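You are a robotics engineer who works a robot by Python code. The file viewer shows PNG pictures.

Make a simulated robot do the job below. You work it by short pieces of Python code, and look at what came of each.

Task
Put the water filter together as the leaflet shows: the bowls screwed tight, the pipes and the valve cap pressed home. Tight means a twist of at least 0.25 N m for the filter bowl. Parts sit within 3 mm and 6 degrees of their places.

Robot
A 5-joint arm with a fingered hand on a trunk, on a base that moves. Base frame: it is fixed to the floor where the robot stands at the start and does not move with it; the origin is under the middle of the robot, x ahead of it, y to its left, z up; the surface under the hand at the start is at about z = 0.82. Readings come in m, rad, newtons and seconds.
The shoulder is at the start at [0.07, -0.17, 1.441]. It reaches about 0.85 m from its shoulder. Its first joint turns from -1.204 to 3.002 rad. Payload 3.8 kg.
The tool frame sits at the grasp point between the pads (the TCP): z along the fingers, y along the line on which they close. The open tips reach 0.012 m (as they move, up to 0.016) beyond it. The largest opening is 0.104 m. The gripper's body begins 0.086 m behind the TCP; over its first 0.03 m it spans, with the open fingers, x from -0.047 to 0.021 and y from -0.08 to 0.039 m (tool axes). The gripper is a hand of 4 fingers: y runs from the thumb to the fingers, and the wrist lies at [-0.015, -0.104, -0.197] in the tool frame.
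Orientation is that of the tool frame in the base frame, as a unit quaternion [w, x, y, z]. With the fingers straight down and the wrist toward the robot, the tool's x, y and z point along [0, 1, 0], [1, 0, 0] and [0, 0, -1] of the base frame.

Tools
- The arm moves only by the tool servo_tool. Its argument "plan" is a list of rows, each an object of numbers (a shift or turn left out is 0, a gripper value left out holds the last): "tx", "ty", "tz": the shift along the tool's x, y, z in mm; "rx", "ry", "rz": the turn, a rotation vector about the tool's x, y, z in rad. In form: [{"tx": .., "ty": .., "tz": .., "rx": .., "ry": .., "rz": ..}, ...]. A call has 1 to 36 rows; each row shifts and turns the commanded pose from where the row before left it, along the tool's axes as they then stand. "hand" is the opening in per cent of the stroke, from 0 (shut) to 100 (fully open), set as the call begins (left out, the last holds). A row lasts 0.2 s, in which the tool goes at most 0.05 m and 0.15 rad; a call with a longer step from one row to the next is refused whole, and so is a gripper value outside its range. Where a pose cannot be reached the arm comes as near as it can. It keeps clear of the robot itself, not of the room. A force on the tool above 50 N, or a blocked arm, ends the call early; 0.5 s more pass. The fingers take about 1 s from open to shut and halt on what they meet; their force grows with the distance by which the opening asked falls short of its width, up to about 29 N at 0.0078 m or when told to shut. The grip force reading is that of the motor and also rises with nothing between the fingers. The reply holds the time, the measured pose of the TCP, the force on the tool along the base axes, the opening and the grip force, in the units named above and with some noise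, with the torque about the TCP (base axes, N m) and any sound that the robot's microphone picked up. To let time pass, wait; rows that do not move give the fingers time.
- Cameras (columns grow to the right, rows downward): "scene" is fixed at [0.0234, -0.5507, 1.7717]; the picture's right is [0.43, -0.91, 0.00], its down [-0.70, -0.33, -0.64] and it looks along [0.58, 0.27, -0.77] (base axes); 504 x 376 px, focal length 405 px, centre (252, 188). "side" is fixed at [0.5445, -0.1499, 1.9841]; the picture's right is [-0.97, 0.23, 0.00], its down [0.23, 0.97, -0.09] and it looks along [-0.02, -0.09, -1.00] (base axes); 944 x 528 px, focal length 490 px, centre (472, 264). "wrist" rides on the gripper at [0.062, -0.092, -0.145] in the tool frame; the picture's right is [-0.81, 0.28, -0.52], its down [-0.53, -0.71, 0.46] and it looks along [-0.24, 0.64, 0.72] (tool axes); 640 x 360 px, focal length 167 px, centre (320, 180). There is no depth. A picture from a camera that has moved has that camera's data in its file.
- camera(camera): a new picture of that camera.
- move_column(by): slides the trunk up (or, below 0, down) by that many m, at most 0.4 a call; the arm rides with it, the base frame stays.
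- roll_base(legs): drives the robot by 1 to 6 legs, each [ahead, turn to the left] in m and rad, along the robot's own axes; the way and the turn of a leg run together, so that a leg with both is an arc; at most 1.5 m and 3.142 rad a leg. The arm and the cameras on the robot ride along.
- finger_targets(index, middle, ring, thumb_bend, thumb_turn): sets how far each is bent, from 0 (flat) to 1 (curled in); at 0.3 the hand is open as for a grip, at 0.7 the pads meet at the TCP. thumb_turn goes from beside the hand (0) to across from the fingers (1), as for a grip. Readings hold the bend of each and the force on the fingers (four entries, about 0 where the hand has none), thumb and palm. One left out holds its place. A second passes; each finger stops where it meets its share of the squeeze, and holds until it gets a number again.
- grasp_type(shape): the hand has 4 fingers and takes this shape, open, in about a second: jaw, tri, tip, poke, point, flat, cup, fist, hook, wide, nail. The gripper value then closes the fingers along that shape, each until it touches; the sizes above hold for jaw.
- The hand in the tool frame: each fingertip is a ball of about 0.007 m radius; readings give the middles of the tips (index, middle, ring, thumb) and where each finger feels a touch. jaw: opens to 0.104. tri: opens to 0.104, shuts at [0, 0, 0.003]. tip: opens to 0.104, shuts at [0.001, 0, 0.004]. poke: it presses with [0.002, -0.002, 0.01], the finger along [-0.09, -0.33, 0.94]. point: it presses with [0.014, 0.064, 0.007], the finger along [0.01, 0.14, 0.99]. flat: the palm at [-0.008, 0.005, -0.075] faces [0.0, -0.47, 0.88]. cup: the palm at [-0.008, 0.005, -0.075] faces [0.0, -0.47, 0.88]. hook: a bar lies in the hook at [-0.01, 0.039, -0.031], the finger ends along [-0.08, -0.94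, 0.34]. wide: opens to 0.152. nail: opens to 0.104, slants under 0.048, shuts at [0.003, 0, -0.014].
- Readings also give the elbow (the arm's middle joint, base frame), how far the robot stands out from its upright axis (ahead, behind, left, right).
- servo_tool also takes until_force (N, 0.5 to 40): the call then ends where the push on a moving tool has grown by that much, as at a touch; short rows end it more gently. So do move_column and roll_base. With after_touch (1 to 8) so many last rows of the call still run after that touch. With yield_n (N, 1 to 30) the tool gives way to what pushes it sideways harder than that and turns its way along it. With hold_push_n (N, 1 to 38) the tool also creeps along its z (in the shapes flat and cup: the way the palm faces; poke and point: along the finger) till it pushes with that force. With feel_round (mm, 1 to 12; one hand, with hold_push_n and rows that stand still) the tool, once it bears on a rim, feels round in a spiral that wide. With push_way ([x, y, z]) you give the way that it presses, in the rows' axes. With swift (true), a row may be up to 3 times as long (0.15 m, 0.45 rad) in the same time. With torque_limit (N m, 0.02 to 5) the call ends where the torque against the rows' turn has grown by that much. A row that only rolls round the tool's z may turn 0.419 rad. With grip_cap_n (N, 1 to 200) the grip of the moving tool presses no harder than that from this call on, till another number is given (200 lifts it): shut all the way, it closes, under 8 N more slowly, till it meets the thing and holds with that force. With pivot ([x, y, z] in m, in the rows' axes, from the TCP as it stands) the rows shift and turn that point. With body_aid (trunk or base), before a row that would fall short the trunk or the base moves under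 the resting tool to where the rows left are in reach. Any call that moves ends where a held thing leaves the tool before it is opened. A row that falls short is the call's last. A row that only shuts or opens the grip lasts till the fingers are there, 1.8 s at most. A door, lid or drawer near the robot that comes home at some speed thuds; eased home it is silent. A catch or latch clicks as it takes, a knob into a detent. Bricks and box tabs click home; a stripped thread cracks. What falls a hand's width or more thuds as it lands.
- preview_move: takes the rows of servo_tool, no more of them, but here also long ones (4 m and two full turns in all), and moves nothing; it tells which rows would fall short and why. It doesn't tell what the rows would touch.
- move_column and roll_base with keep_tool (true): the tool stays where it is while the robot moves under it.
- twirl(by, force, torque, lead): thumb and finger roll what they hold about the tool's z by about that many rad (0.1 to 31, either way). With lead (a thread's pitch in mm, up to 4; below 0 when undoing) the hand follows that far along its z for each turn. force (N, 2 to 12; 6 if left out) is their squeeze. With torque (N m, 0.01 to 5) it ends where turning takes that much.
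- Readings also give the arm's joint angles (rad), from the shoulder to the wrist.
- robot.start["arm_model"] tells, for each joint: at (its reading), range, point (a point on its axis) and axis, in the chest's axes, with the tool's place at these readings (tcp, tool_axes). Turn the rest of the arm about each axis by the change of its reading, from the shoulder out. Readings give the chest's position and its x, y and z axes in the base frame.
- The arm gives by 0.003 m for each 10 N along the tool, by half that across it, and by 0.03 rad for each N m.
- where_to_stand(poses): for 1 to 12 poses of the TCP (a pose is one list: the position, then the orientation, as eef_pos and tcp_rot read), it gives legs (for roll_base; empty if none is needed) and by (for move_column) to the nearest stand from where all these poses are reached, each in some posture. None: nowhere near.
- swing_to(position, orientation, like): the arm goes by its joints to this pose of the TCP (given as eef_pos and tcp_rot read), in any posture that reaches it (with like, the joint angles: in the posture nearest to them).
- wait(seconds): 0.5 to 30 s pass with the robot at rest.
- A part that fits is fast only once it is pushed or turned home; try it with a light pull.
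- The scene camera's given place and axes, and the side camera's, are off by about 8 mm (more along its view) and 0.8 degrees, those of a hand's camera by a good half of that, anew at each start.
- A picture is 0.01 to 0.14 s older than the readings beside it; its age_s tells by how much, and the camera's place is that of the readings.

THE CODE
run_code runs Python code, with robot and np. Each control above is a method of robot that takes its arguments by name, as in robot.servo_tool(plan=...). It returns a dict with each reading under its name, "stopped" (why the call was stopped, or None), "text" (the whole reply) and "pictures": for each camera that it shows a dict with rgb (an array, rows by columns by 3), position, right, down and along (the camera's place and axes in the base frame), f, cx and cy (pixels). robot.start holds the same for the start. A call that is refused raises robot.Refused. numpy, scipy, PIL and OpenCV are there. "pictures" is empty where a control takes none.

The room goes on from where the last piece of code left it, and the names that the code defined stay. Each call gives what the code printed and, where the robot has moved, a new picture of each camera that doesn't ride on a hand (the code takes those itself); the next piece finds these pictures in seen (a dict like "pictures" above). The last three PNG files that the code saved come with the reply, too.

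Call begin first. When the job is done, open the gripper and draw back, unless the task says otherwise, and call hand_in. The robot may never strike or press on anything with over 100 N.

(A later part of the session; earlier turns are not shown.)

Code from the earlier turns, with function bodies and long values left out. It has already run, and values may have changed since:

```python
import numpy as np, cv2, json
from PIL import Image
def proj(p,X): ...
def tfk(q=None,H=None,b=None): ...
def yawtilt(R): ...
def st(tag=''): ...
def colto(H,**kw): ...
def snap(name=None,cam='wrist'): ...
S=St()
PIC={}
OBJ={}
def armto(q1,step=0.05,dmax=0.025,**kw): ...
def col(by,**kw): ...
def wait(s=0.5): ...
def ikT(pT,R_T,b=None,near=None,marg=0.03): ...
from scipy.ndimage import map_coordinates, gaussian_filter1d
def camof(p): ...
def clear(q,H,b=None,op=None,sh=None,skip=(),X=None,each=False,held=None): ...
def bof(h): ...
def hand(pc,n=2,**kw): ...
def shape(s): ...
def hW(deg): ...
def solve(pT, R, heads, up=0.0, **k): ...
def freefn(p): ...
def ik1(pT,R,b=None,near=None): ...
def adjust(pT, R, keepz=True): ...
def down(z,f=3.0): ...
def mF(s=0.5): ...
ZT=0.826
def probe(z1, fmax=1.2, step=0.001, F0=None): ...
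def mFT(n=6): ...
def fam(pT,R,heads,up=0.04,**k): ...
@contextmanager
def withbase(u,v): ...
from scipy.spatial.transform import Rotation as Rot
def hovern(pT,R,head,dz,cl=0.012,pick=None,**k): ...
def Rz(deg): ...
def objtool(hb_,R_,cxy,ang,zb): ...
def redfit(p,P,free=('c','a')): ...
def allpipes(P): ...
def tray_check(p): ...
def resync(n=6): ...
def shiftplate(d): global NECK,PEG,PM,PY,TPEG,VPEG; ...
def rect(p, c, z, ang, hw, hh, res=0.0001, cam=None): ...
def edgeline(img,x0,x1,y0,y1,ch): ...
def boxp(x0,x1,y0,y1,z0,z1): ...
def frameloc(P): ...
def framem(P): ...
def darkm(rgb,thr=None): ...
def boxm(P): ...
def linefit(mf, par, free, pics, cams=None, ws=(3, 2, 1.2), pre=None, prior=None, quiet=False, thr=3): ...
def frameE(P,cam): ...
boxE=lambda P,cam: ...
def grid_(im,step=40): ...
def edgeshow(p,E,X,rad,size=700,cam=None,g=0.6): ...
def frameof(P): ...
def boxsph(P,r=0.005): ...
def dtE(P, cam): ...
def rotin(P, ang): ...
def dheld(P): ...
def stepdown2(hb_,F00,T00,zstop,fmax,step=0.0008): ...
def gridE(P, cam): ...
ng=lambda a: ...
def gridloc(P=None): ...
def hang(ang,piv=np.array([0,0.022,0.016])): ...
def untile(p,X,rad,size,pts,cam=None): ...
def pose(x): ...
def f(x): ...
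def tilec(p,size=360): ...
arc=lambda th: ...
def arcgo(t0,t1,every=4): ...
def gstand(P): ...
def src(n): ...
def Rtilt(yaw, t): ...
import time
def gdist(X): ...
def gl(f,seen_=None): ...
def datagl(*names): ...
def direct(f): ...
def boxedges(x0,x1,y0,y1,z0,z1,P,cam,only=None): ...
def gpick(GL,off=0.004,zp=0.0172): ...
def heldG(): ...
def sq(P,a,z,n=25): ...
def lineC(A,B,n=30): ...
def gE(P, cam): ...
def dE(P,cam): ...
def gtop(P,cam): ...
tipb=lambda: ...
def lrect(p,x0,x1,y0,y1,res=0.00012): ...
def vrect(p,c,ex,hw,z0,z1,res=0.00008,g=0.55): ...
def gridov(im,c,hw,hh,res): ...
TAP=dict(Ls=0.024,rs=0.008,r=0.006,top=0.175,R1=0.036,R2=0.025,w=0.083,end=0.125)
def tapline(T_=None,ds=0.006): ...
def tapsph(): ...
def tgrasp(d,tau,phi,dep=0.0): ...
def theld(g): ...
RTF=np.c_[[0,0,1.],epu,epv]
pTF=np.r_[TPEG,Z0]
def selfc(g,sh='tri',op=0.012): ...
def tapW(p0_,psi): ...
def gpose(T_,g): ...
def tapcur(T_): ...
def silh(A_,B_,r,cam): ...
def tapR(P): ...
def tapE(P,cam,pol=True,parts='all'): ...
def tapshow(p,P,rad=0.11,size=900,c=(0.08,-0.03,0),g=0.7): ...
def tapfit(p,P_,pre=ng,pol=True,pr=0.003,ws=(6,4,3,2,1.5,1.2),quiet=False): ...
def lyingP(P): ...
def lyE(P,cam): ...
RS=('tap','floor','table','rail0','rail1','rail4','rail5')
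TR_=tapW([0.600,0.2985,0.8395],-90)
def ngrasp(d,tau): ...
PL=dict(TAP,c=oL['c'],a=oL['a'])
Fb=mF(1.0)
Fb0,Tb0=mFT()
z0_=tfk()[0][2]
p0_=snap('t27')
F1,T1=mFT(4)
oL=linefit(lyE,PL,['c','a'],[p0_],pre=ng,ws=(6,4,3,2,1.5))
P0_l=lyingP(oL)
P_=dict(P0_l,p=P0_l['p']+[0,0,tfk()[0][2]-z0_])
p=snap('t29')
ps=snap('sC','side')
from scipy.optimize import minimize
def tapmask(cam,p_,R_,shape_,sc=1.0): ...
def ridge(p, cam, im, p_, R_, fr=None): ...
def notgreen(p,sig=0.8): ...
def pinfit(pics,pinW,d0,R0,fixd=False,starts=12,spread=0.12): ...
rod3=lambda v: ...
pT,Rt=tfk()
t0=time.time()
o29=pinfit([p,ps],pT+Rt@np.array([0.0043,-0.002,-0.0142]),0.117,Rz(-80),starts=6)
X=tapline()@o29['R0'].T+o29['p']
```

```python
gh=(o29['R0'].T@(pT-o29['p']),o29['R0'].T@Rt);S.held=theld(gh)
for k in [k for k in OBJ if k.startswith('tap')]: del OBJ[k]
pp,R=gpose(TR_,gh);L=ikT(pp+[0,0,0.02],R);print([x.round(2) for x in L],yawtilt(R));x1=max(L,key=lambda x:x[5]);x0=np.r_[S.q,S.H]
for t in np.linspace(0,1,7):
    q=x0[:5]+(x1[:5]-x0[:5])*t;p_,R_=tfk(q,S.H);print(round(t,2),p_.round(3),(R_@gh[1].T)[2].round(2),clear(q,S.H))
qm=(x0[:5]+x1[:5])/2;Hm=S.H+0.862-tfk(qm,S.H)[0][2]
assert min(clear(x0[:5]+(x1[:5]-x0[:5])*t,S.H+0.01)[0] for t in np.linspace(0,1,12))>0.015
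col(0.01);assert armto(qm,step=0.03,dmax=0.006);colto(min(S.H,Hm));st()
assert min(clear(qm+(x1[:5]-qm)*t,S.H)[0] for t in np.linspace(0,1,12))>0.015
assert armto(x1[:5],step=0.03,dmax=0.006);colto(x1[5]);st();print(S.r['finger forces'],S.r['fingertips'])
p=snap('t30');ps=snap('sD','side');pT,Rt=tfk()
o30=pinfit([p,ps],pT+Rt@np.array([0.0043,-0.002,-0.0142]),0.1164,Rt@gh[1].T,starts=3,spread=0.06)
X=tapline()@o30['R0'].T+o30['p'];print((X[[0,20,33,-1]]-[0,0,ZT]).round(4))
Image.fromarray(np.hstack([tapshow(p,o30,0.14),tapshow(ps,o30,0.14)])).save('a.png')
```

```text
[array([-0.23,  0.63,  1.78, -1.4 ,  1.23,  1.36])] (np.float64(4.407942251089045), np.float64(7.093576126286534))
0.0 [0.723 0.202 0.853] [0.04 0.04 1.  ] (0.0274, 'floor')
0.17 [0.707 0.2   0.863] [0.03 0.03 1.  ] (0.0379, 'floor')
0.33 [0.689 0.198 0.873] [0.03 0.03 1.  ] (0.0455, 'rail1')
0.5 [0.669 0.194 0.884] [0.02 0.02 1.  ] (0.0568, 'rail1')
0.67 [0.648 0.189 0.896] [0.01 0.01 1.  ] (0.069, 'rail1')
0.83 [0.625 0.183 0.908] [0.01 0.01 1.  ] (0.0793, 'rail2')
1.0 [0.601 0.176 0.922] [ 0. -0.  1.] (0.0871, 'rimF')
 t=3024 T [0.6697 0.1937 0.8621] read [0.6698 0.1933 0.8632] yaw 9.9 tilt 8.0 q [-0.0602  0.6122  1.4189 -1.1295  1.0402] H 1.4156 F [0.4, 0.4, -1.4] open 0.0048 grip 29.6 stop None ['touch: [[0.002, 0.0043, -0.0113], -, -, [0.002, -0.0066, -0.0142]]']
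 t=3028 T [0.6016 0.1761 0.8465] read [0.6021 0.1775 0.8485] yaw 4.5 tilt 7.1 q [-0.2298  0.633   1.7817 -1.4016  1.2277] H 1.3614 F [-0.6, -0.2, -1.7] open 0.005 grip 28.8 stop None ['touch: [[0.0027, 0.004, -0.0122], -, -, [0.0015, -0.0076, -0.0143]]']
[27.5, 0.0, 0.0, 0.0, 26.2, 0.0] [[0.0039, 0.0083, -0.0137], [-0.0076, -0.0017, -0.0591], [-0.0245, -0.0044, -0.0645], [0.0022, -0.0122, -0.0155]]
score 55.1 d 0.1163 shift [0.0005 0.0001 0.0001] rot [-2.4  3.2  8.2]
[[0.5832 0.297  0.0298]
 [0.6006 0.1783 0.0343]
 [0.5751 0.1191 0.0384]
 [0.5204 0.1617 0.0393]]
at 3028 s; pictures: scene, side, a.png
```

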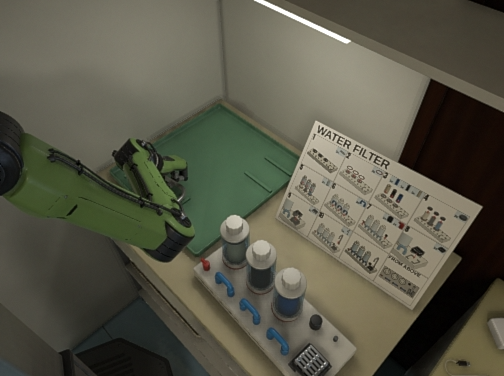

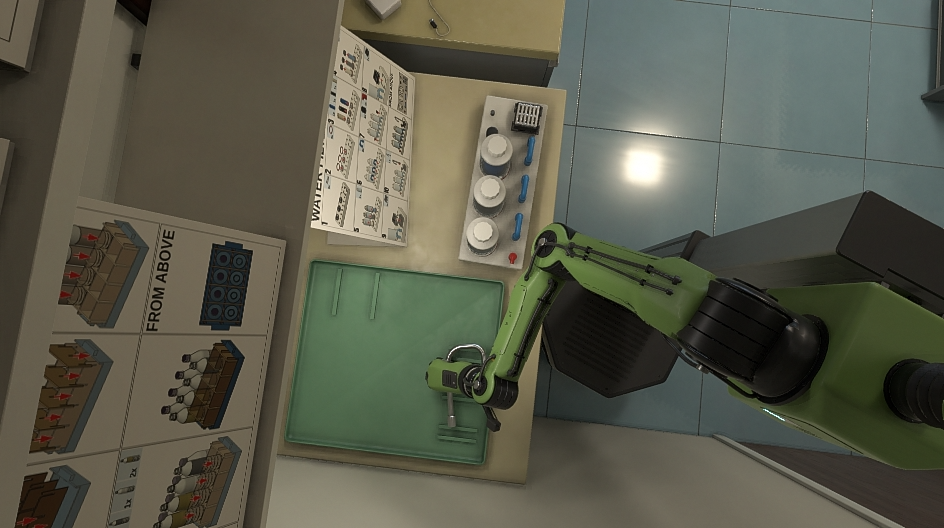

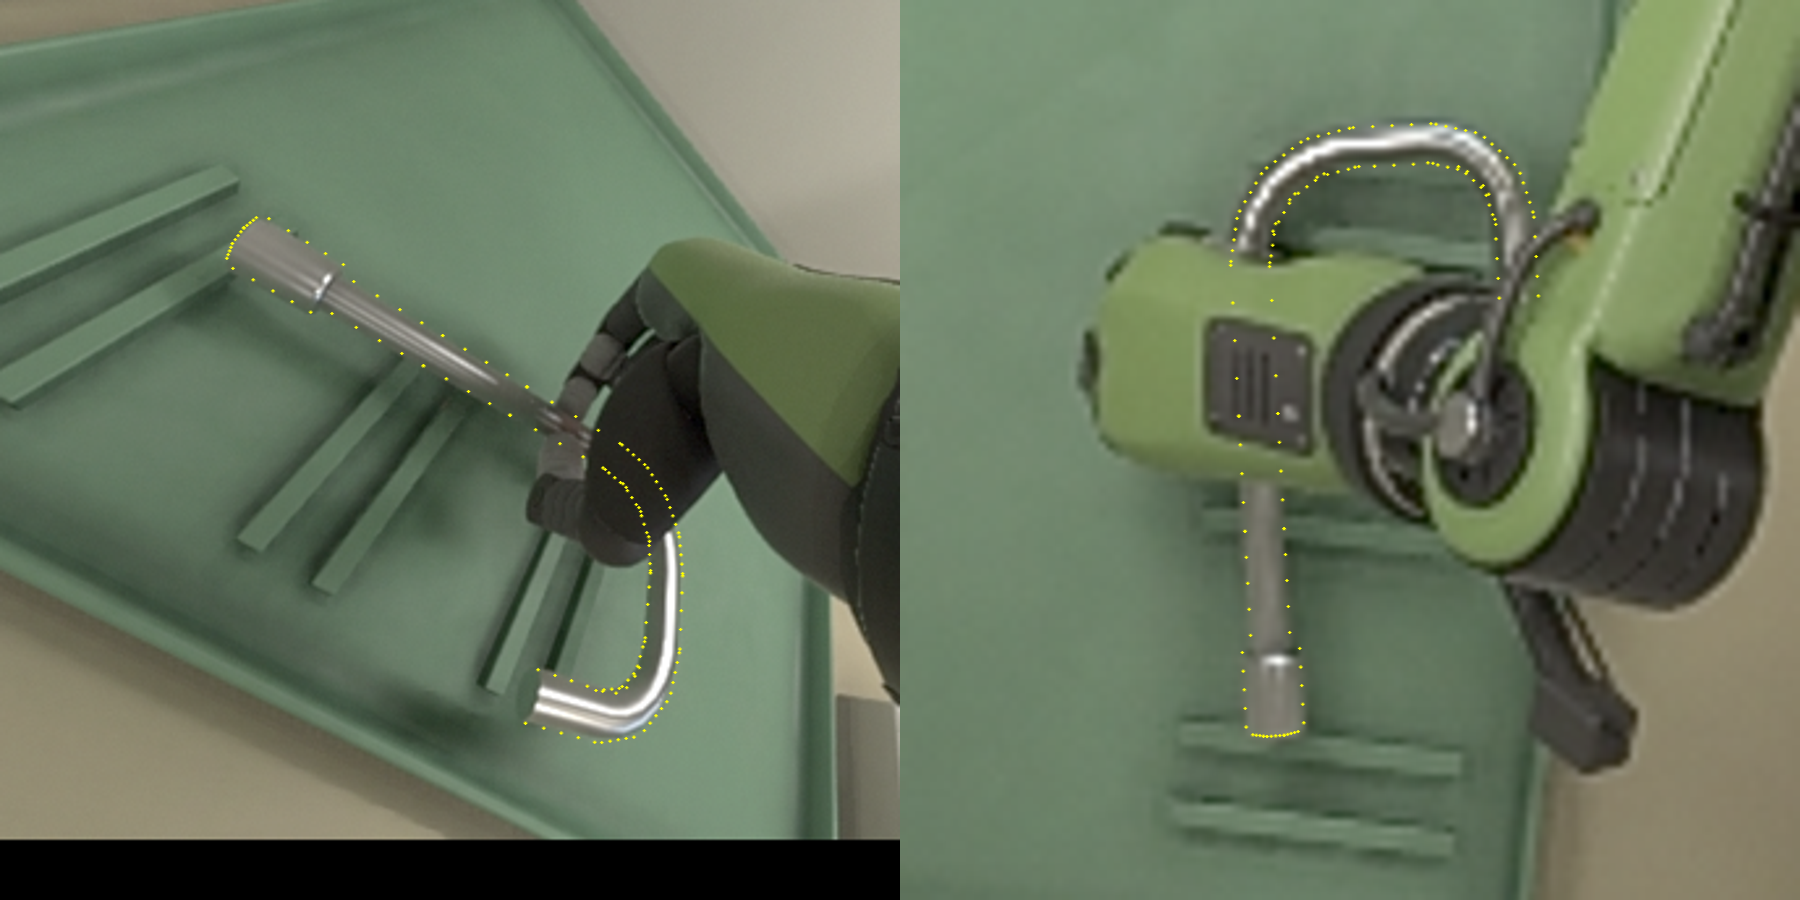

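```python
Fb=mF(1.0);z0_=tfk()[0][2];down(z0_-0.015,2.0)
print(probe(z0_-0.0215,2.0,0.001,Fb));st()
hand(0,3,grip_cap_n=6);print(mF()-Fb);print(probe(z0_-0.0212,1.8,0.001,Fb));hand(24,6);st();print(mF()-Fb)
S.held=None;col(0.03);p1_=snap('t31');col(0.035);p=snap('t32');ps=snap('sE','side')
def railP(P): return dict(P,p=np.r_[P['c'],ZT+0.0137],R0=Rz(np.degrees(P['a'])),rv=np.zeros(3))
def raE(P,cam): return tapE(railP(P),cam)
PR=dict(TAP,c=np.array([0.5832,0.297]),a=np.radians(-81.7))
oR=linefit(raE,PR,['c','a'],[p1_,p],pre=ng,ws=(6,4,3,2,1.5));print(np.degrees(oR['a']))
Image.fromarray(np.hstack([tapshow(p,railP(oR),0.14),tapshow(ps,railP(oR),0.14)])).save('a.png')
```

```text
contact at 0.8264 [ 0.2 -0.2  2.7]
(False, array([ 0.1943, -0.2357,  2.7   ]))
 t=3038 T [0.6014 0.1771 0.8264] read [0.6017 0.1773 0.8261] yaw 4.6 tilt 7.1 q [-0.2267  0.629   1.7755 -1.3967  1.224 ] H 1.3430 F [0.4, -0.2, 2.6] open 0.0055 grip 28.5 stop None ['mean force: [0.39, -0.17, 2.45]', 'touch: [[0.0013, 0.0041, -0.0118], -, -, [0.0011, -0.0079, -0.0138]]']
[ 0.2846 -0.0634  2.12  ]
  contact at 0.8256 [ 0.4 -1.2  4.1]
(False, array([ 0.4104, -1.2019,  4.14  ]))
 t=3044 T [0.6013 0.1771 0.8261] read [0.6021 0.1768 0.8274] yaw 4.6 tilt 7.1 q [-0.2269  0.6293  1.7762 -1.3971  1.2241] H 1.3425 F [-0.3, 0.2, 0.4] open 0.0249 grip 0.1 stop None ['mean force: [0.24, -0.14, 0.16]', "joints allow a turn about the tool's z of: [0.0, 0.0]"]
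[-0.0382 -0.4553  0.57  ]
linefit n 279 med 0.39 {'c': [0.5755, 0.297], 'a': -1.3667}
-78.30475461938588
at 3046 s; pictures: scene, side, a.png
```

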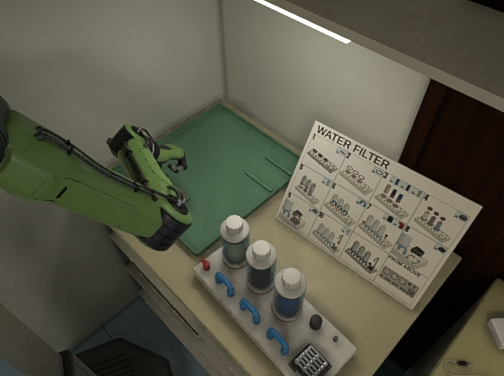

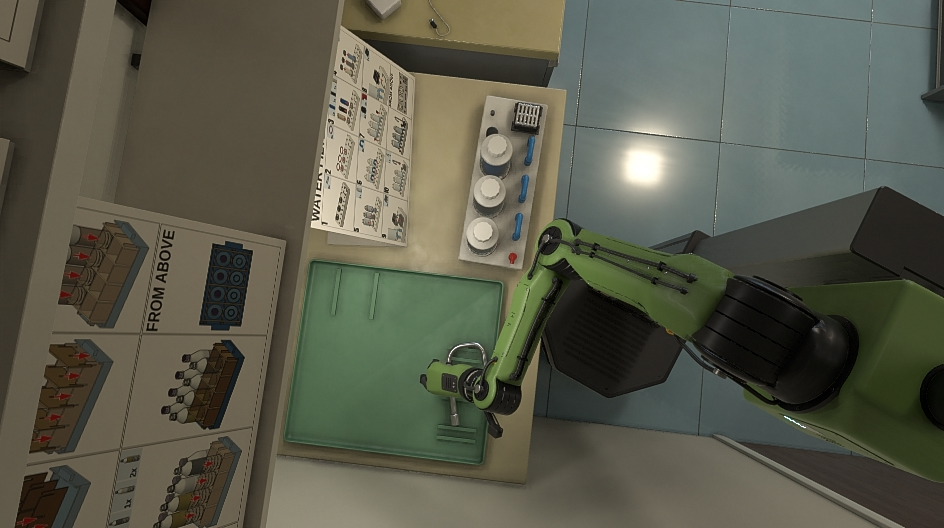

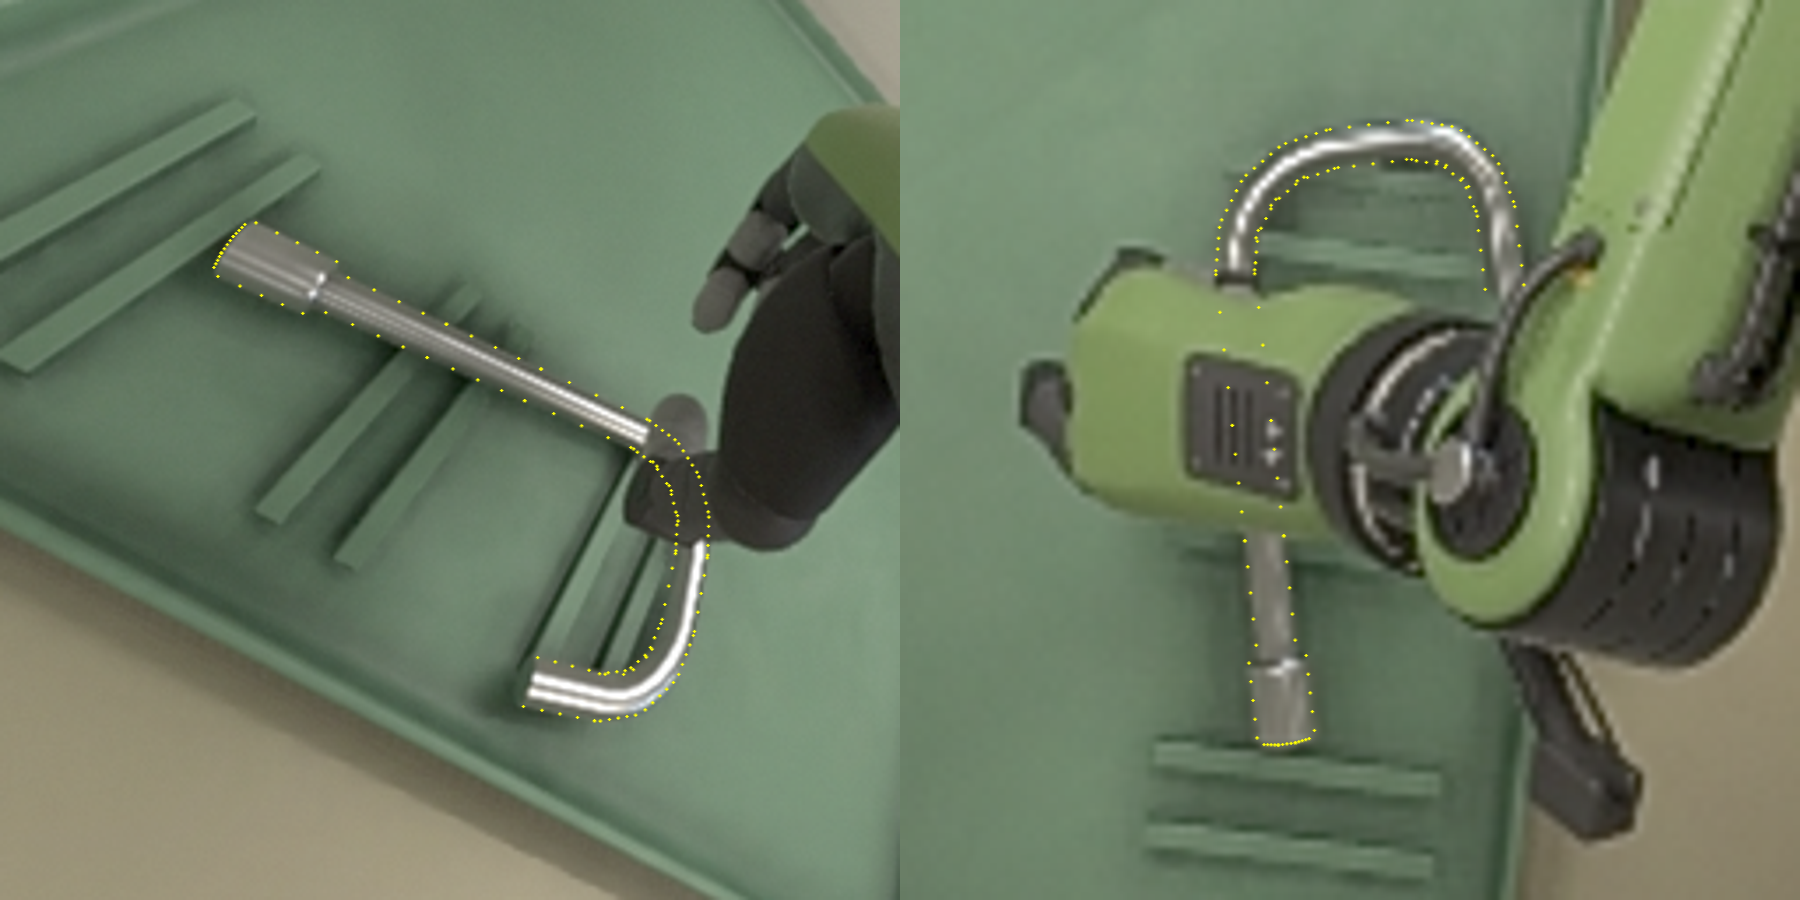

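```python
P_=railP(oR);TB=(P_['p'],P_['R0']);X=tapsph();XW=X[:,:3]@TB[1].T+TB[0]
for i in range(0,len(X),2): OBJ['tap:%d'%i]=[XW[i,0],XW[i,1],0.009,0.82,ZT+0.023]
col(0.02);shape('tip');hand(28,4,grip_cap_n=30)
g2=tgrasp(0.124,40,0,0.0012)
for bu in (0.054,0.02,0.0,-0.03):
    with withbase(bu,0.03):
        pp,R=gpose(TB,g2);print(bu,'pick');fam(pp,R,range(44,85,4),0.04,op=0.03,sh='tip',skip=RS)
        pp,R=gpose((pTF,RTF),g2);print('   place');fam(pp,R,range(4,50,6),0.06,op=0.03,sh='tip',skip=('peg8',))
```

```text
0.054 pick
   head 44 [-0.61  1.98  2.25 -0.56  2.85  1.08] jm 0.16 0.0142 b0k
   head 48 [-0.65  1.73  2.21 -0.59  2.64  1.12] jm 0.30 0.0025 b0k
   head 52 [-0.66  1.46  2.14 -0.56  2.41  1.17] jm 0.38 -0.0056 b0k
   head 56 [-0.64  1.18  2.   -0.48  2.16  1.24] jm 0.51 -0.0003 b0k
   head 60 [-0.58  0.9   1.76 -0.33  1.92  1.32] jm 0.58 0.02 b0
   head 64 [-0.46  0.67  1.39 -0.09  1.73  1.41] jm 0.69 0.0426 b0
   place
   head 4 [ 0.19  0.86  2.09 -1.68 -0.06  1.21] jm 0.33 0.0247 b2k
   head 10 [-0.15  1.03  2.02 -1.49  0.32  1.29] jm 0.49 0.0248 b2k
   head 16 [-0.43  1.18  1.95 -1.39  0.67  1.34] jm 0.56 0.0248 b2k
   head 22 [-0.69  1.3   1.88 -1.31  0.99  1.38] jm 0.46 0.0248 b2k
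   head 28 [-0.92  1.37  1.8  -1.26  1.27  1.41] jm 0.24 0.0249 b2k
0.02 pick
   head 44 [-0.61  2.02  2.14 -0.44  2.88  1.07] jm 0.12 0.0208 b0k
   head 48 [-0.65  1.79  2.1  -0.47  2.7   1.12] jm 0.31 0.0141 b0k
   head 52 [-0.66  1.56  2.04 -0.47  2.5   1.17] jm 0.47 0.0083 b0k
   head 56 [-0.65  1.31  1.93 -0.42  2.3   1.22] jm 0.51 0.0102 b0k
   head 60 [-0.6   1.07  1.76 -0.32  2.1   1.28] jm 0.55 0.0215 b0
   head 64 [-0.52  0.85  1.5  -0.15  1.92  1.36] jm 0.63 0.0365 b0
   head 68 [-0.4   0.69  1.16  0.07  1.78  1.43] jm 0.75 0.0504 b0
   place
   head 10 [ 0.04  0.95  1.95 -1.52  0.15  1.27] jm 0.49 0.0248 b2k
   head 16 [-0.25  1.09  1.87 -1.38  0.48  1.33] jm 0.62 0.0248 b2k
   head 22 [-0.49  1.19  1.79 -1.29  0.77  1.37] jm 0.66 0.0249 b2k
   head 28 [-0.71  1.26  1.71 -1.22  1.04  1.41] jm 0.44 0.0249 b2k
0.0 pick
   head 44 [-0.61  2.04  2.07 -0.37  2.9   1.06] jm 0.10 0.0252 b0k
   head 48 [-0.64  1.83  2.04 -0.41  2.73  1.11] jm 0.27 0.0195 b0k
   head 52 [-0.66  1.61  1.98 -0.41  2.56  1.16] jm 0.45 0.0161 b0k
   head 56 [-0.65  1.38  1.89 -0.37  2.37  1.21] jm 0.50 0.0171 b0k
   head 60 [-0.62  1.16  1.74 -0.29  2.19  1.27] jm 0.54 0.0242 b0
   head 64 [-0.55  0.95  1.53 -0.16  2.02  1.33] jm 0.60 0.0358 b0
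   head 68 [-0.45  0.78  1.24  0.02  1.88  1.4 ] jm 0.70 0.0484 b0
   place
   head 10 [ 0.15  0.91  1.9  -1.55  0.04  1.24] jm 0.46 0.0248 b2k
   head 16 [-0.15  1.04  1.82 -1.39  0.38  1.32] jm 0.62 0.0248 b2k
   head 22 [-0.39  1.14  1.74 -1.28  0.67  1.37] jm 0.73 0.0249 b2k
   head 28 [-0.6   1.2   1.65 -1.2   0.92  1.4 ] jm 0.55 0.0249 b2k
-0.03 pick
   head 48 [-0.64  1.88  1.94 -0.3   2.79  1.1 ] jm 0.21 0.0272 b0k
   head 52 [-0.66  1.68  1.89 -0.32  2.63  1.15] jm 0.37 0.0246 b0k
   head 56 [-0.65  1.48  1.81 -0.29  2.47  1.19] jm 0.50 0.025 b0k
   head 60 [-0.63  1.28  1.7  -0.24  2.31  1.25] jm 0.52 0.0293 b0k
   head 64 [-0.58  1.09  1.53 -0.14  2.15  1.3 ] jm 0.57 0.0374 b0
   head 68 [-0.51  0.92  1.3  -0.01  2.02  1.36] jm 0.65 0.047 b0
   head 72 [-0.41  0.79  1.01  0.17  1.91  1.42] jm 0.75 0.0553 b0
   place
   head 10 [ 0.82  0.84  1.82 -1.9  -0.47  1.03] jm 0.11 0.0247 b2k
   head 10 [ 0.37  0.86  1.84 -1.62 -0.13  1.19] jm 0.39 0.0247 b2k
   head 16 [ 0.01  0.99  1.75 -1.4   0.23  1.3 ] jm 0.61 0.0248 b2k
   head 22 [-0.24  1.08  1.66 -1.27  0.52  1.36] jm 0.74 0.0248 b2k
   head 28 [-0.44  1.14  1.57 -1.17  0.76  1.4 ] jm 0.71 0.0249 b2k
at 3050 s; pictures: scene, side
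```

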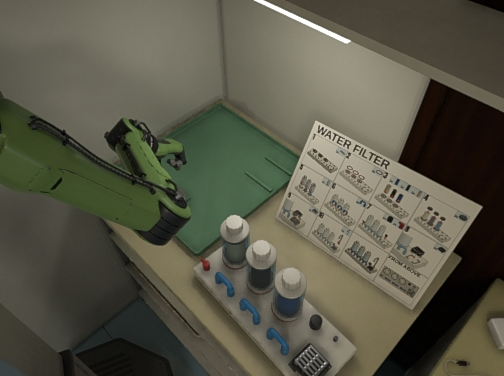

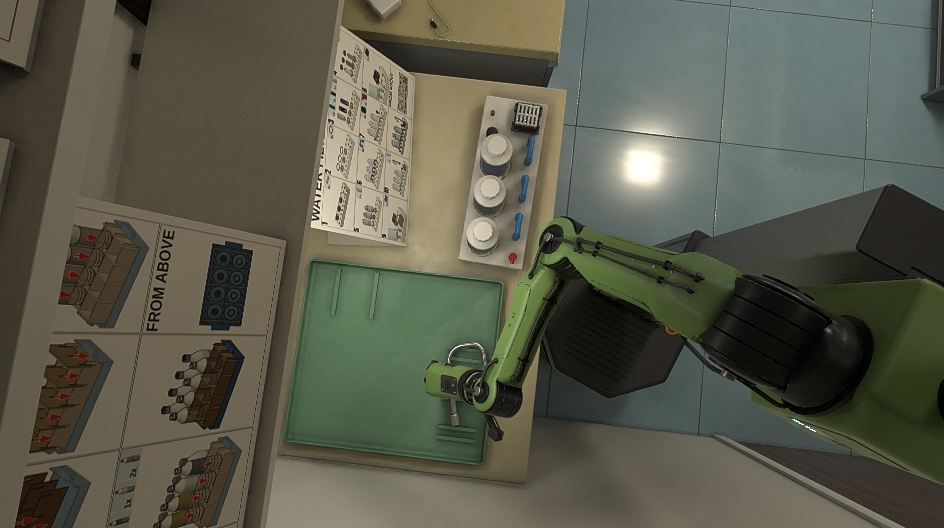

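```python
pp,R=gpose(TB,g2)
ok=hovern(pp,R,63,0.05,cl=0.012,pick=lambda x:x[5]);print(ok);st()
p=snap('t33');oR2=linefit(raE,oR,['c','a'],[p],pre=ng,ws=(3,2,1.5));oR3=linefit(raE,oR,['c','a'],[p,PIC['t31'],PIC['t32']],pre=ng,ws=(3,2,1.5))
P_=railP(oR3);TB=(P_['p'],P_['R0']);pp,R=gpose(TB,g2);pp=pp+R@np.array([0,0.002,0])
x=ik1(pp,R);print(clear(x[:5],x[5],op=0.028,skip=('tap',),each=True))
adjust(pp+[0,0,0.05],R);down(pp[2]+0.004,2.0);Fb=mF(1.0);Fb0,Tb0=mFT()
print(probe(pp[2],1.0,0.001,Fb));st();print(pp)
p=snap('t34');Image.fromarray(tapshow(p,P_,0.12)).save('a.png')
```

```text
True
 t=3059 T [0.6018 0.1748 0.892 ] read [0.6016 0.1749 0.8926] yaw 11.6 tilt 40.0 q [-0.5033  0.7408  1.5173 -0.1683  1.7948] H 1.4318 F [0.2, 0.1, 0.8] open 0.0296 grip 0.1 stop None 
linefit n 126 med 0.37 {'c': [0.5758, 0.2968], 'a': -1.3678}
linefit n 406 med 0.43 {'c': [0.5756, 0.2969], 'a': -1.3673}
{'floor': 0.0059, 'rail1': 0.01, 'table': 0.0114, 'rail0': 0.0138, 'rail4': 0.0272}
(True, array([-0.4395,  0.1489,  0.09  ]))
 t=3072 T [0.6026 0.1744 0.8415] read [0.6025 0.1749 0.8416] yaw 11.5 tilt 40.0 q [-0.5045  0.7445  1.5185 -0.1702  1.8   ] H 1.3807 F [0.1, -0.6, 0.1] open 0.0296 grip 0.1 stop None ['mean force: [-0.34, 0.04, 0.13]']
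[0.603  0.1744 0.8415]
at 3072 s; pictures: scene, side, a.png
```

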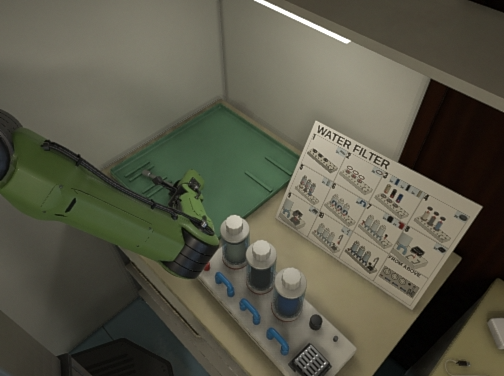

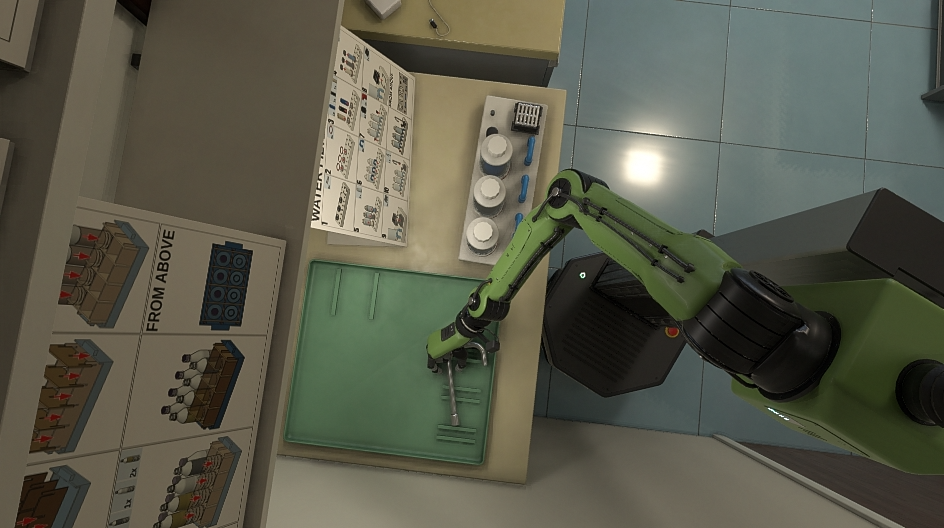

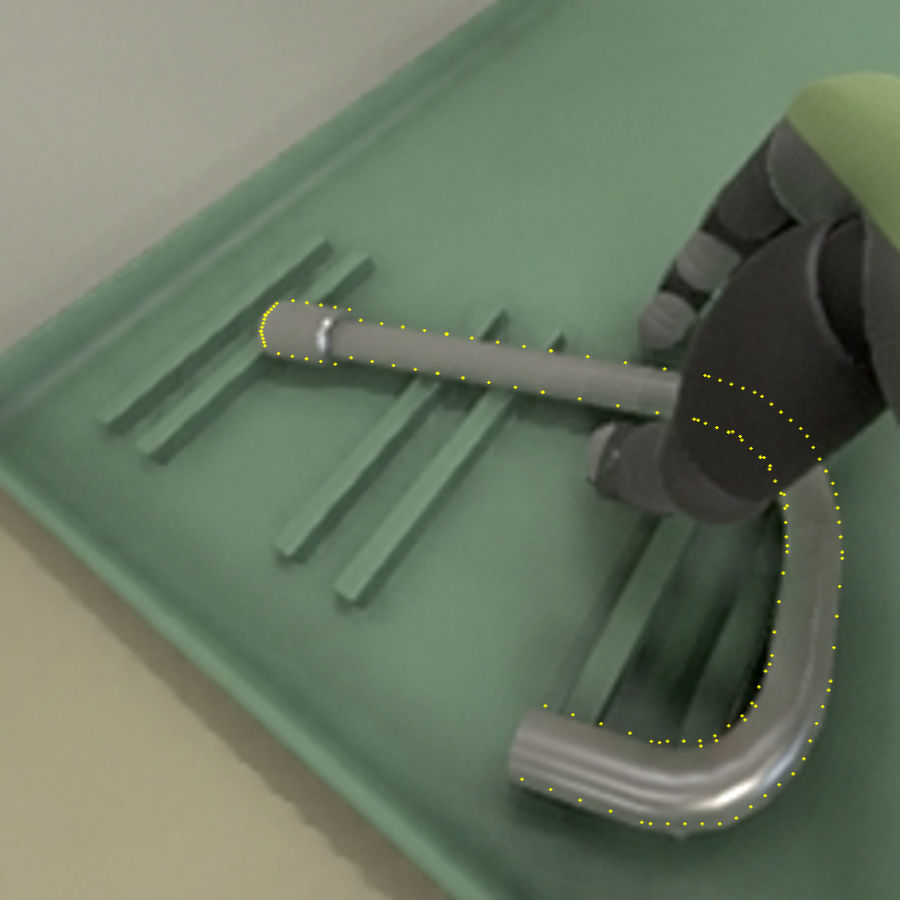

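```python
print(probe(0.8402,1.0,0.0007,Fb))
hand(0,10,grip_cap_n=4);st();print(mF()-Fb,S.r['fingertips'],S.r['finger forces'])
hand(0,8,grip_cap_n=13);st();print(mF()-Fb,S.r['fingertips'],S.r['finger forces'])
def tw(n=6):
    T_=[wait()['touch'] for i in range(n)];return np.mean([t[0] for t in T_],0).round(4),np.mean([t[3] for t in T_],0).round(4)
print(tw());p=snap('t35');Image.fromarray(tapshow(p,P_,0.12)).save('a.png')
```

```text
(True, array([-0.0473,  0.2688,  0.33  ]))
 t=3077 T [0.6026 0.1744 0.8403] read [0.6025 0.1743 0.8411] yaw 11.5 tilt 40.0 q [-0.5048  0.745   1.5192 -0.1708  1.8008] H 1.3793 F [0.1, 1.0, 0.5] open 0.0072 grip 3.7 stop None ['mean force: [0.1, -0.06, 0.13]', 'touch: [[0.001, 0.0062, 0.0029], -, -, [0.0009, -0.007, 0.0021]]', "joints allow a turn about the tool's z of: [0.0, -0.349]"]
[-0.196   0.0507  0.52  ] [[0.0007, 0.0111, 0.0043], [-0.008, -0.003, -0.055], [-0.0249, -0.0057, -0.0618], [-0.0002, -0.0118, 0.0029]] [4.3, 0.0, 0.0, 0.0, 4.1, 0.0]
 t=3079 T [0.6026 0.1744 0.8403] read [0.6025 0.1744 0.8411] yaw 11.5 tilt 40.0 q [-0.5048  0.745   1.5192 -0.1708  1.8008] H 1.3793 F [-0.1, 0.1, -0.1] open 0.0062 grip 12.8 stop None ['mean force: [-0.07, 0.06, -0.3]', 'touch: [[0.0019, 0.005, 0.0033], -, -, [0.0011, -0.006, 0.0025]]', "joints allow a turn about the tool's z of: [0.0, -0.349]"]
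[-0.335   0.3101 -0.33  ] [[0.0015, 0.0103, 0.0038], [-0.0075, -0.0021, -0.0577], [-0.0252, -0.0042, -0.0647], [-0.0002, -0.0107, 0.0029]] [11.6, 0.1, 0.0, 0.0, 11.6, 0.0]
(array([0.0023, 0.006 , 0.0031]), array([ 0.0008, -0.0062,  0.002 ]))
at 3083 s; pictures: scene, side, a.png
```

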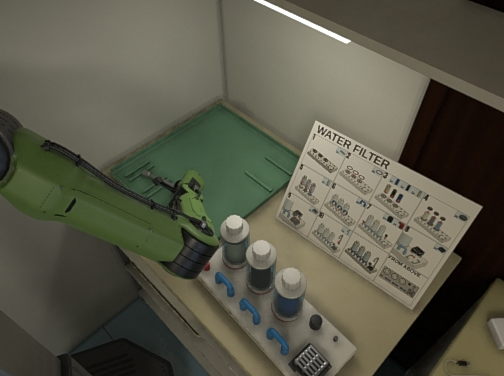

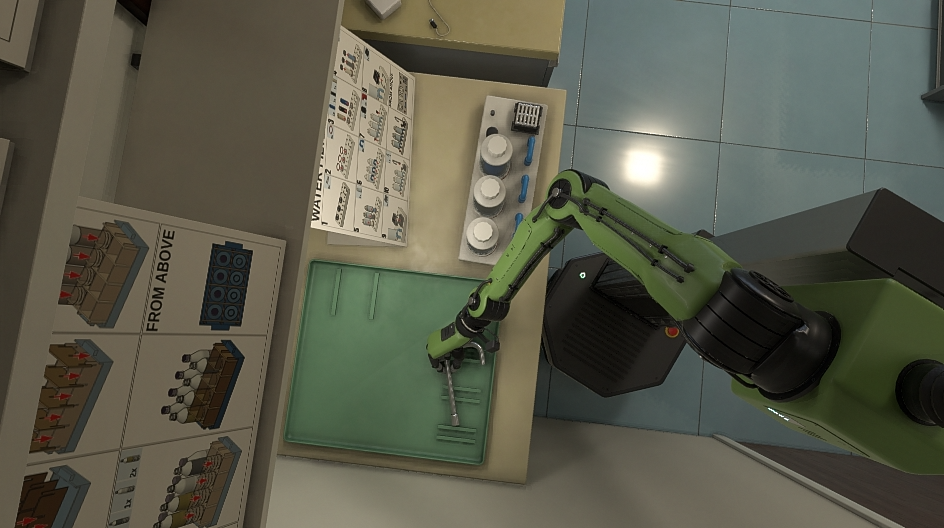

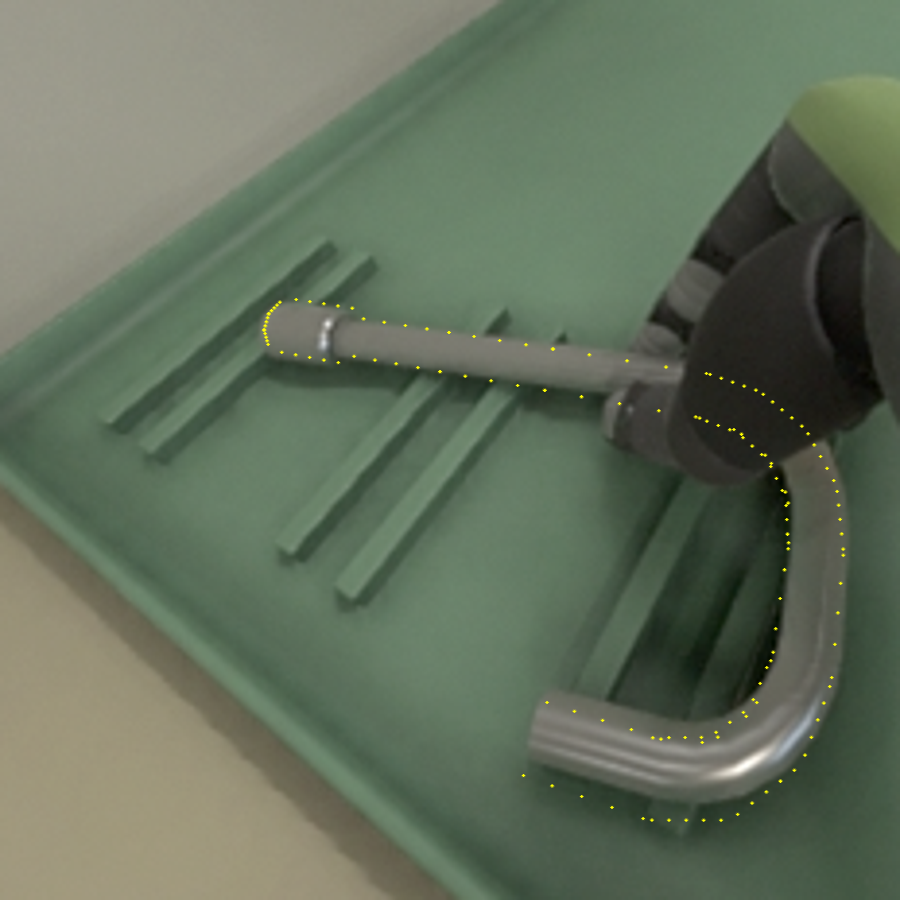

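```python
col(0.005);print(mF()-Fb);col(0.018);st();wait(2);print(mF(1)-Fb,S.r['fingertips'],S.r['finger forces']);tt=tw();print(tt)
p=snap('t36');ps=snap('sF','side');pT,Rt=tfk()
PINT=np.array([0.002,0.0,0.0018])
o36=pinfit([p,ps],pT+Rt@PINT,0.123,TB[1],starts=3,spread=0.06)
X=tapline()@o36['R0'].T+o36['p'];print((X[[0,20,33,-1]]-[0,0,ZT]).round(4))
Image.fromarray(np.hstack([tapshow(p,o36,0.12),tapshow(ps,o36,0.12)])).save('a.png')
```

```text
[ 0.0601  0.1043 -0.84  ]
 t=3085 T [0.6025 0.1744 0.8633] read [0.603  0.1733 0.8632] yaw 11.5 tilt 40.0 q [-0.5049  0.745   1.5193 -0.1708  1.8007] H 1.4023 F [0.6, 0.7, -1.1] open 0.0065 grip 13.2 stop None ['touch: [[0.0017, 0.0066, 0.0032], -, -, [0.0015, -0.0055, 0.0022]]']
[-0.0376  0.525  -0.76  ] [[0.0015, 0.0103, 0.0038], [-0.0076, -0.0019, -0.0598], [-0.0252, -0.0042, -0.0647], [0.0001, -0.0097, 0.0028]] [11.9, 0.1, 0.1, 0.0, 12.4, 0.0]
(array([0.0018, 0.006 , 0.0031]), array([ 0.0009, -0.0058,  0.0021]))
score 62.0 d 0.1243 shift [0.0007 0.0003 0.    ] rot [ 0.8 -2.7  1.9]
[[0.5733 0.2983 0.0376]
 [0.6015 0.1816 0.0372]
 [0.5815 0.1202 0.0354]
 [0.5231 0.1575 0.0332]]
at 3091 s; pictures: scene, side, a.png
```

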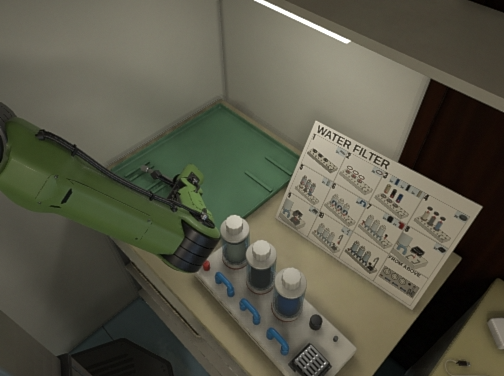

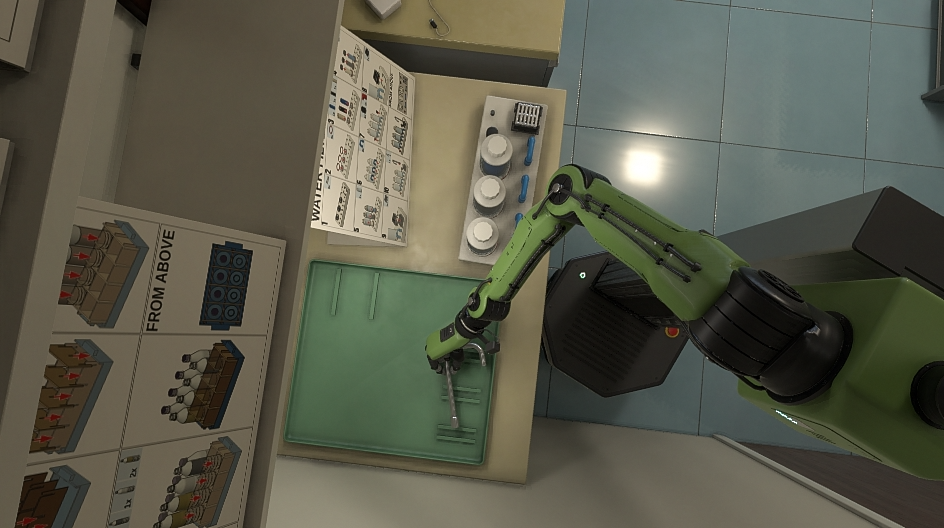

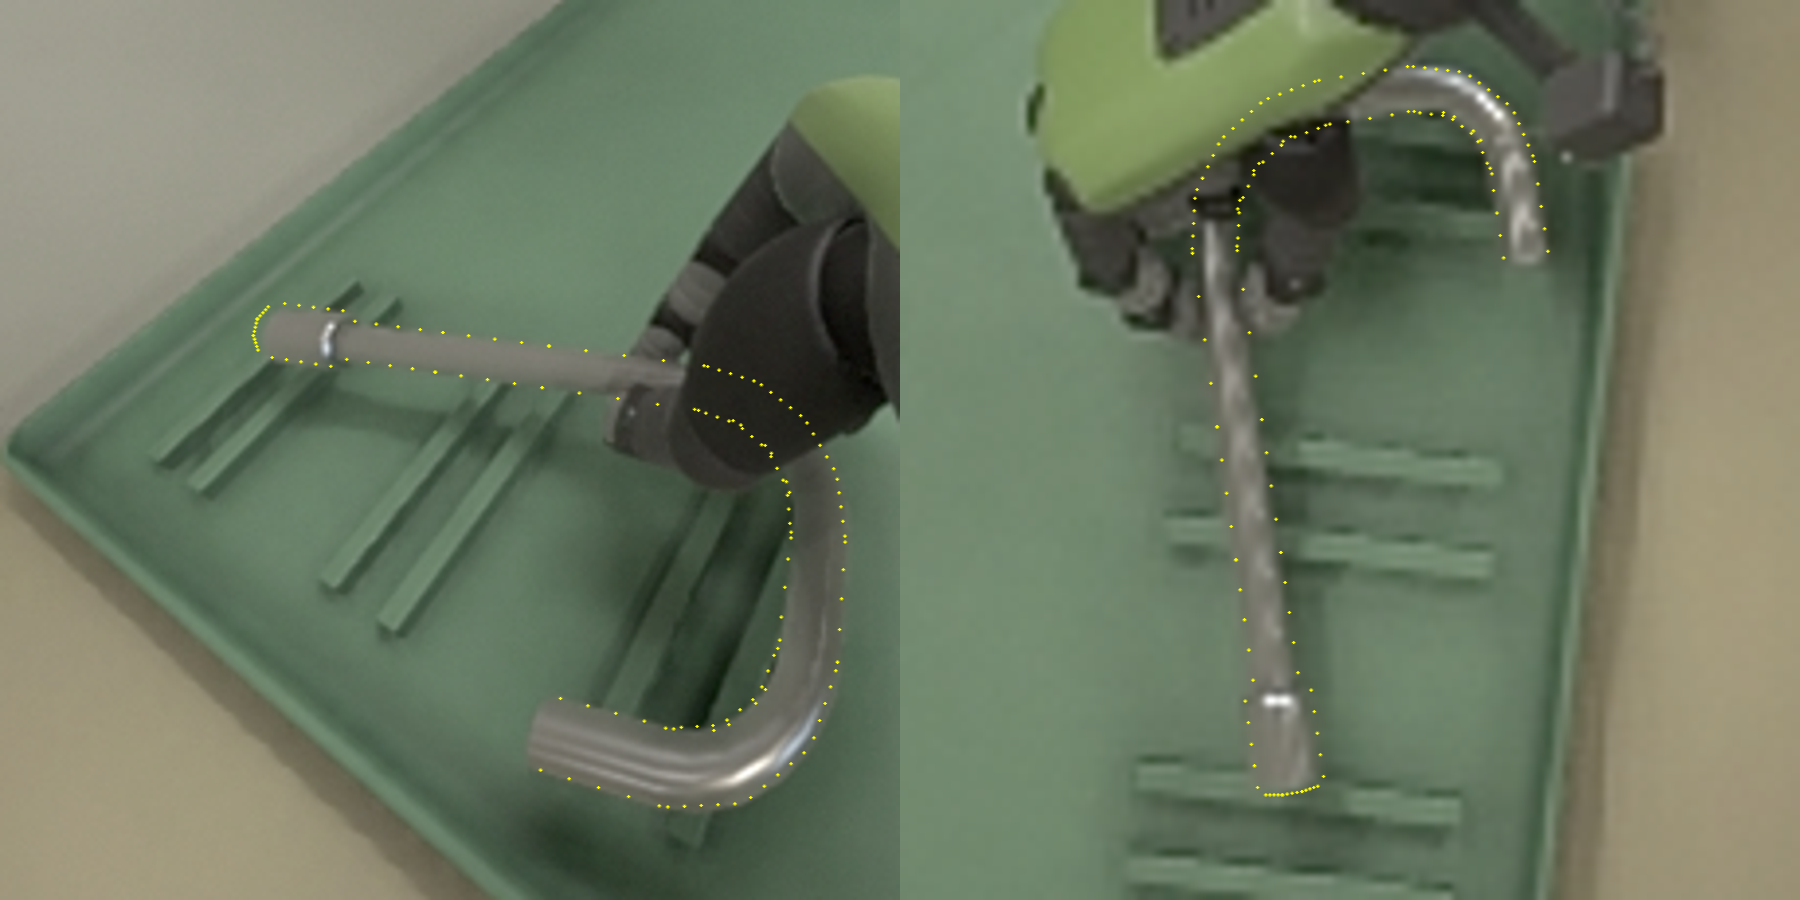

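```python
gh=(o36['R0'].T@(pT-o36['p']),o36['R0'].T@Rt);S.held=theld(gh)
for k in [k for k in OBJ if k.startswith('tap')]: del OBJ[k]
pp,R=gpose((pTF,RTF),gh);fam(pp,R,range(8,26,3),0.06,skip=('peg8',))
xp=solve(pp,R,[15],0.06,skip=('peg8',))[0][2];x0=np.r_[S.q,S.H]
def Hfor(q,cl):
    for H_ in np.arange(1.2,1.487,0.004):
        if clear(q,H_)[0]>cl: return H_
    return 1.486
for t in np.linspace(0,1,9):
    q=x0[:5]+(xp[:5]-x0[:5])*t;H_=Hfor(q,0.03);p_,R_=tfk(q,H_);print(round(t,2),round(H_,3),p_.round(3),(R_@gh[1].T)[2].round(2),clear(q,H_))
for H_ in (1.44,1.48):
    print(H_,[(h,)+clear(xp[:5],H_,bof(hW(h))) for h in range(63,12,-8)])
```

```text
head 8 [ 0.01  0.99  2.07 -1.62  0.21  1.25] jm 0.38 -0.0087 plate
   head 11 [-0.16  1.08  2.03 -1.54  0.41  1.28] jm 0.46 -0.0087 plate
   head 14 [-0.32  1.15  1.99 -1.48  0.59  1.31] jm 0.52 -0.0086 plate
   head 17 [-0.46  1.22  1.95 -1.43  0.76  1.34] jm 0.56 -0.0086 plate
   head 20 [-0.59  1.27  1.91 -1.39  0.92  1.36] jm 0.56 -0.0086 plate
   head 23 [-0.71  1.31  1.87 -1.36  1.06  1.38] jm 0.45 -0.0086 plate
0.0 1.416 [0.602 0.174 0.877] [-0.    0.05  1.  ] (0.0304, 'rimF')
0.12 1.424 [0.626 0.172 0.896] [0.19 0.13 0.97] (0.0318, 'rail2')
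0.25 1.428 [0.649 0.166 0.915] [0.37 0.19 0.91] (0.0337, 'rail2')
0.38 1.428 [0.67  0.158 0.935] [0.55 0.22 0.81] (0.0313, 'floor')
0.5 1.424 [0.689 0.148 0.955] [0.7  0.22 0.67] (0.0318, 'floor')
0.62 1.412 [0.705 0.136 0.972] [0.83 0.2  0.52] (0.0322, 'floor')
0.75 1.392 [0.718 0.122 0.984] [0.92 0.15 0.35] (0.0327, 'floor')
0.88 1.364 [0.726 0.108 0.992] [0.98 0.08 0.17] (0.0334, 'floor')
1.0 1.328 [0.731 0.092 0.995] [ 1. -0.  0.] (0.0338, 'floor')
1.44 [(63, 0.1458, 'floor'), (55, 0.1109, 'leaf'), (47, 0.0692, 'leaf'), (39, 0.0937, 'leaf'), (31, 0.0831, 'b2'), (23, 0.0475, 'b2'), (15, 0.0843, 'b2')]
1.48 [(63, 0.1332, 'shelf'), (55, 0.1222, 'leaf'), (47, 0.0885, 'leaf'), (39, 0.1131, 'leaf'), (31, 0.0891, 'b2'), (23, 0.0567, 'b2'), (15, 0.0902, 'b2')]
at 3091 s; pictures: none, as the robot has not moved
```

```python
colto(1.435);qm=x0[:5]+(xp[:5]-x0[:5])*0.62
assert armto(qm,step=0.03,dmax=0.006);st();assert S.r['opening']>0.003
colto(1.415);assert armto(xp[:5],step=0.03,dmax=0.006);colto(1.33);wait(2);st();print(S.r['fingertips'],S.r['finger forces'],tw())
p=snap('t37');ps=snap('sG','side');pc_=snap('cG','scene');pT,Rt=tfk()
o37=pinfit([p,ps,pc_],pT+Rt@PINT,0.1243,Rt@gh[1].T,starts=3,spread=0.05)
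print(o37['R0'].round(3),o37['p'])
Image.fromarray(np.hstack([tapshow(k,o37,0.13,640) for k in (p,ps,pc_)])).save('a.png')
```

```text
t=3098 T [0.705  0.1364 0.9937] read [0.7053 0.136  0.9928] yaw 33.3 tilt 20.5 q [-0.4173  1.0108  1.8045 -0.9731  1.0841] H 1.4350 F [0.0, 0.8, -0.7] open 0.0063 grip 13.2 stop None ['touch: [[0.0017, 0.0057, 0.0024], -, -, [0.0016, -0.0064, 0.0014]]', "joints allow a turn about the tool's z of: [0.0, 0.0]"]
 t=3108 T [0.731  0.0924 0.9974] read [0.7319 0.0916 0.998 ] yaw 40.7 tilt 50.2 q [-0.3674  1.1776  1.9805 -1.463   0.651 ] H 1.3300 F [0.1, 0.0, 0.1] open 0.0063 grip 13.4 stop None ['mean force: [0.01, 0.04, -0.64]', 'touch: [[0.0019, 0.0068, 0.0034], -, -, [0.0019, -0.0064, 0.0021]]']
[[0.0015, 0.0103, 0.0038], [-0.0076, -0.0019, -0.0598], [-0.0252, -0.0042, -0.0647], [0.0012, -0.0112, 0.0033]] [11.4, 0.0, 0.0, 0.0, 11.4, 0.0] (array([0.0018, 0.0064, 0.003 ]), array([ 0.002 , -0.0059,  0.0019]))
score 20.0 d 0.1204 shift [ 0.001  -0.001   0.0005] rot [-0.2 -6.1  0. ]
[[-0.107  0.719 -0.687]
 [ 0.003  0.691  0.723]
 [ 0.994  0.075 -0.076]] [0.7451 0.0911 0.8756]
at 3111 s; pictures: scene, side, a.png
```

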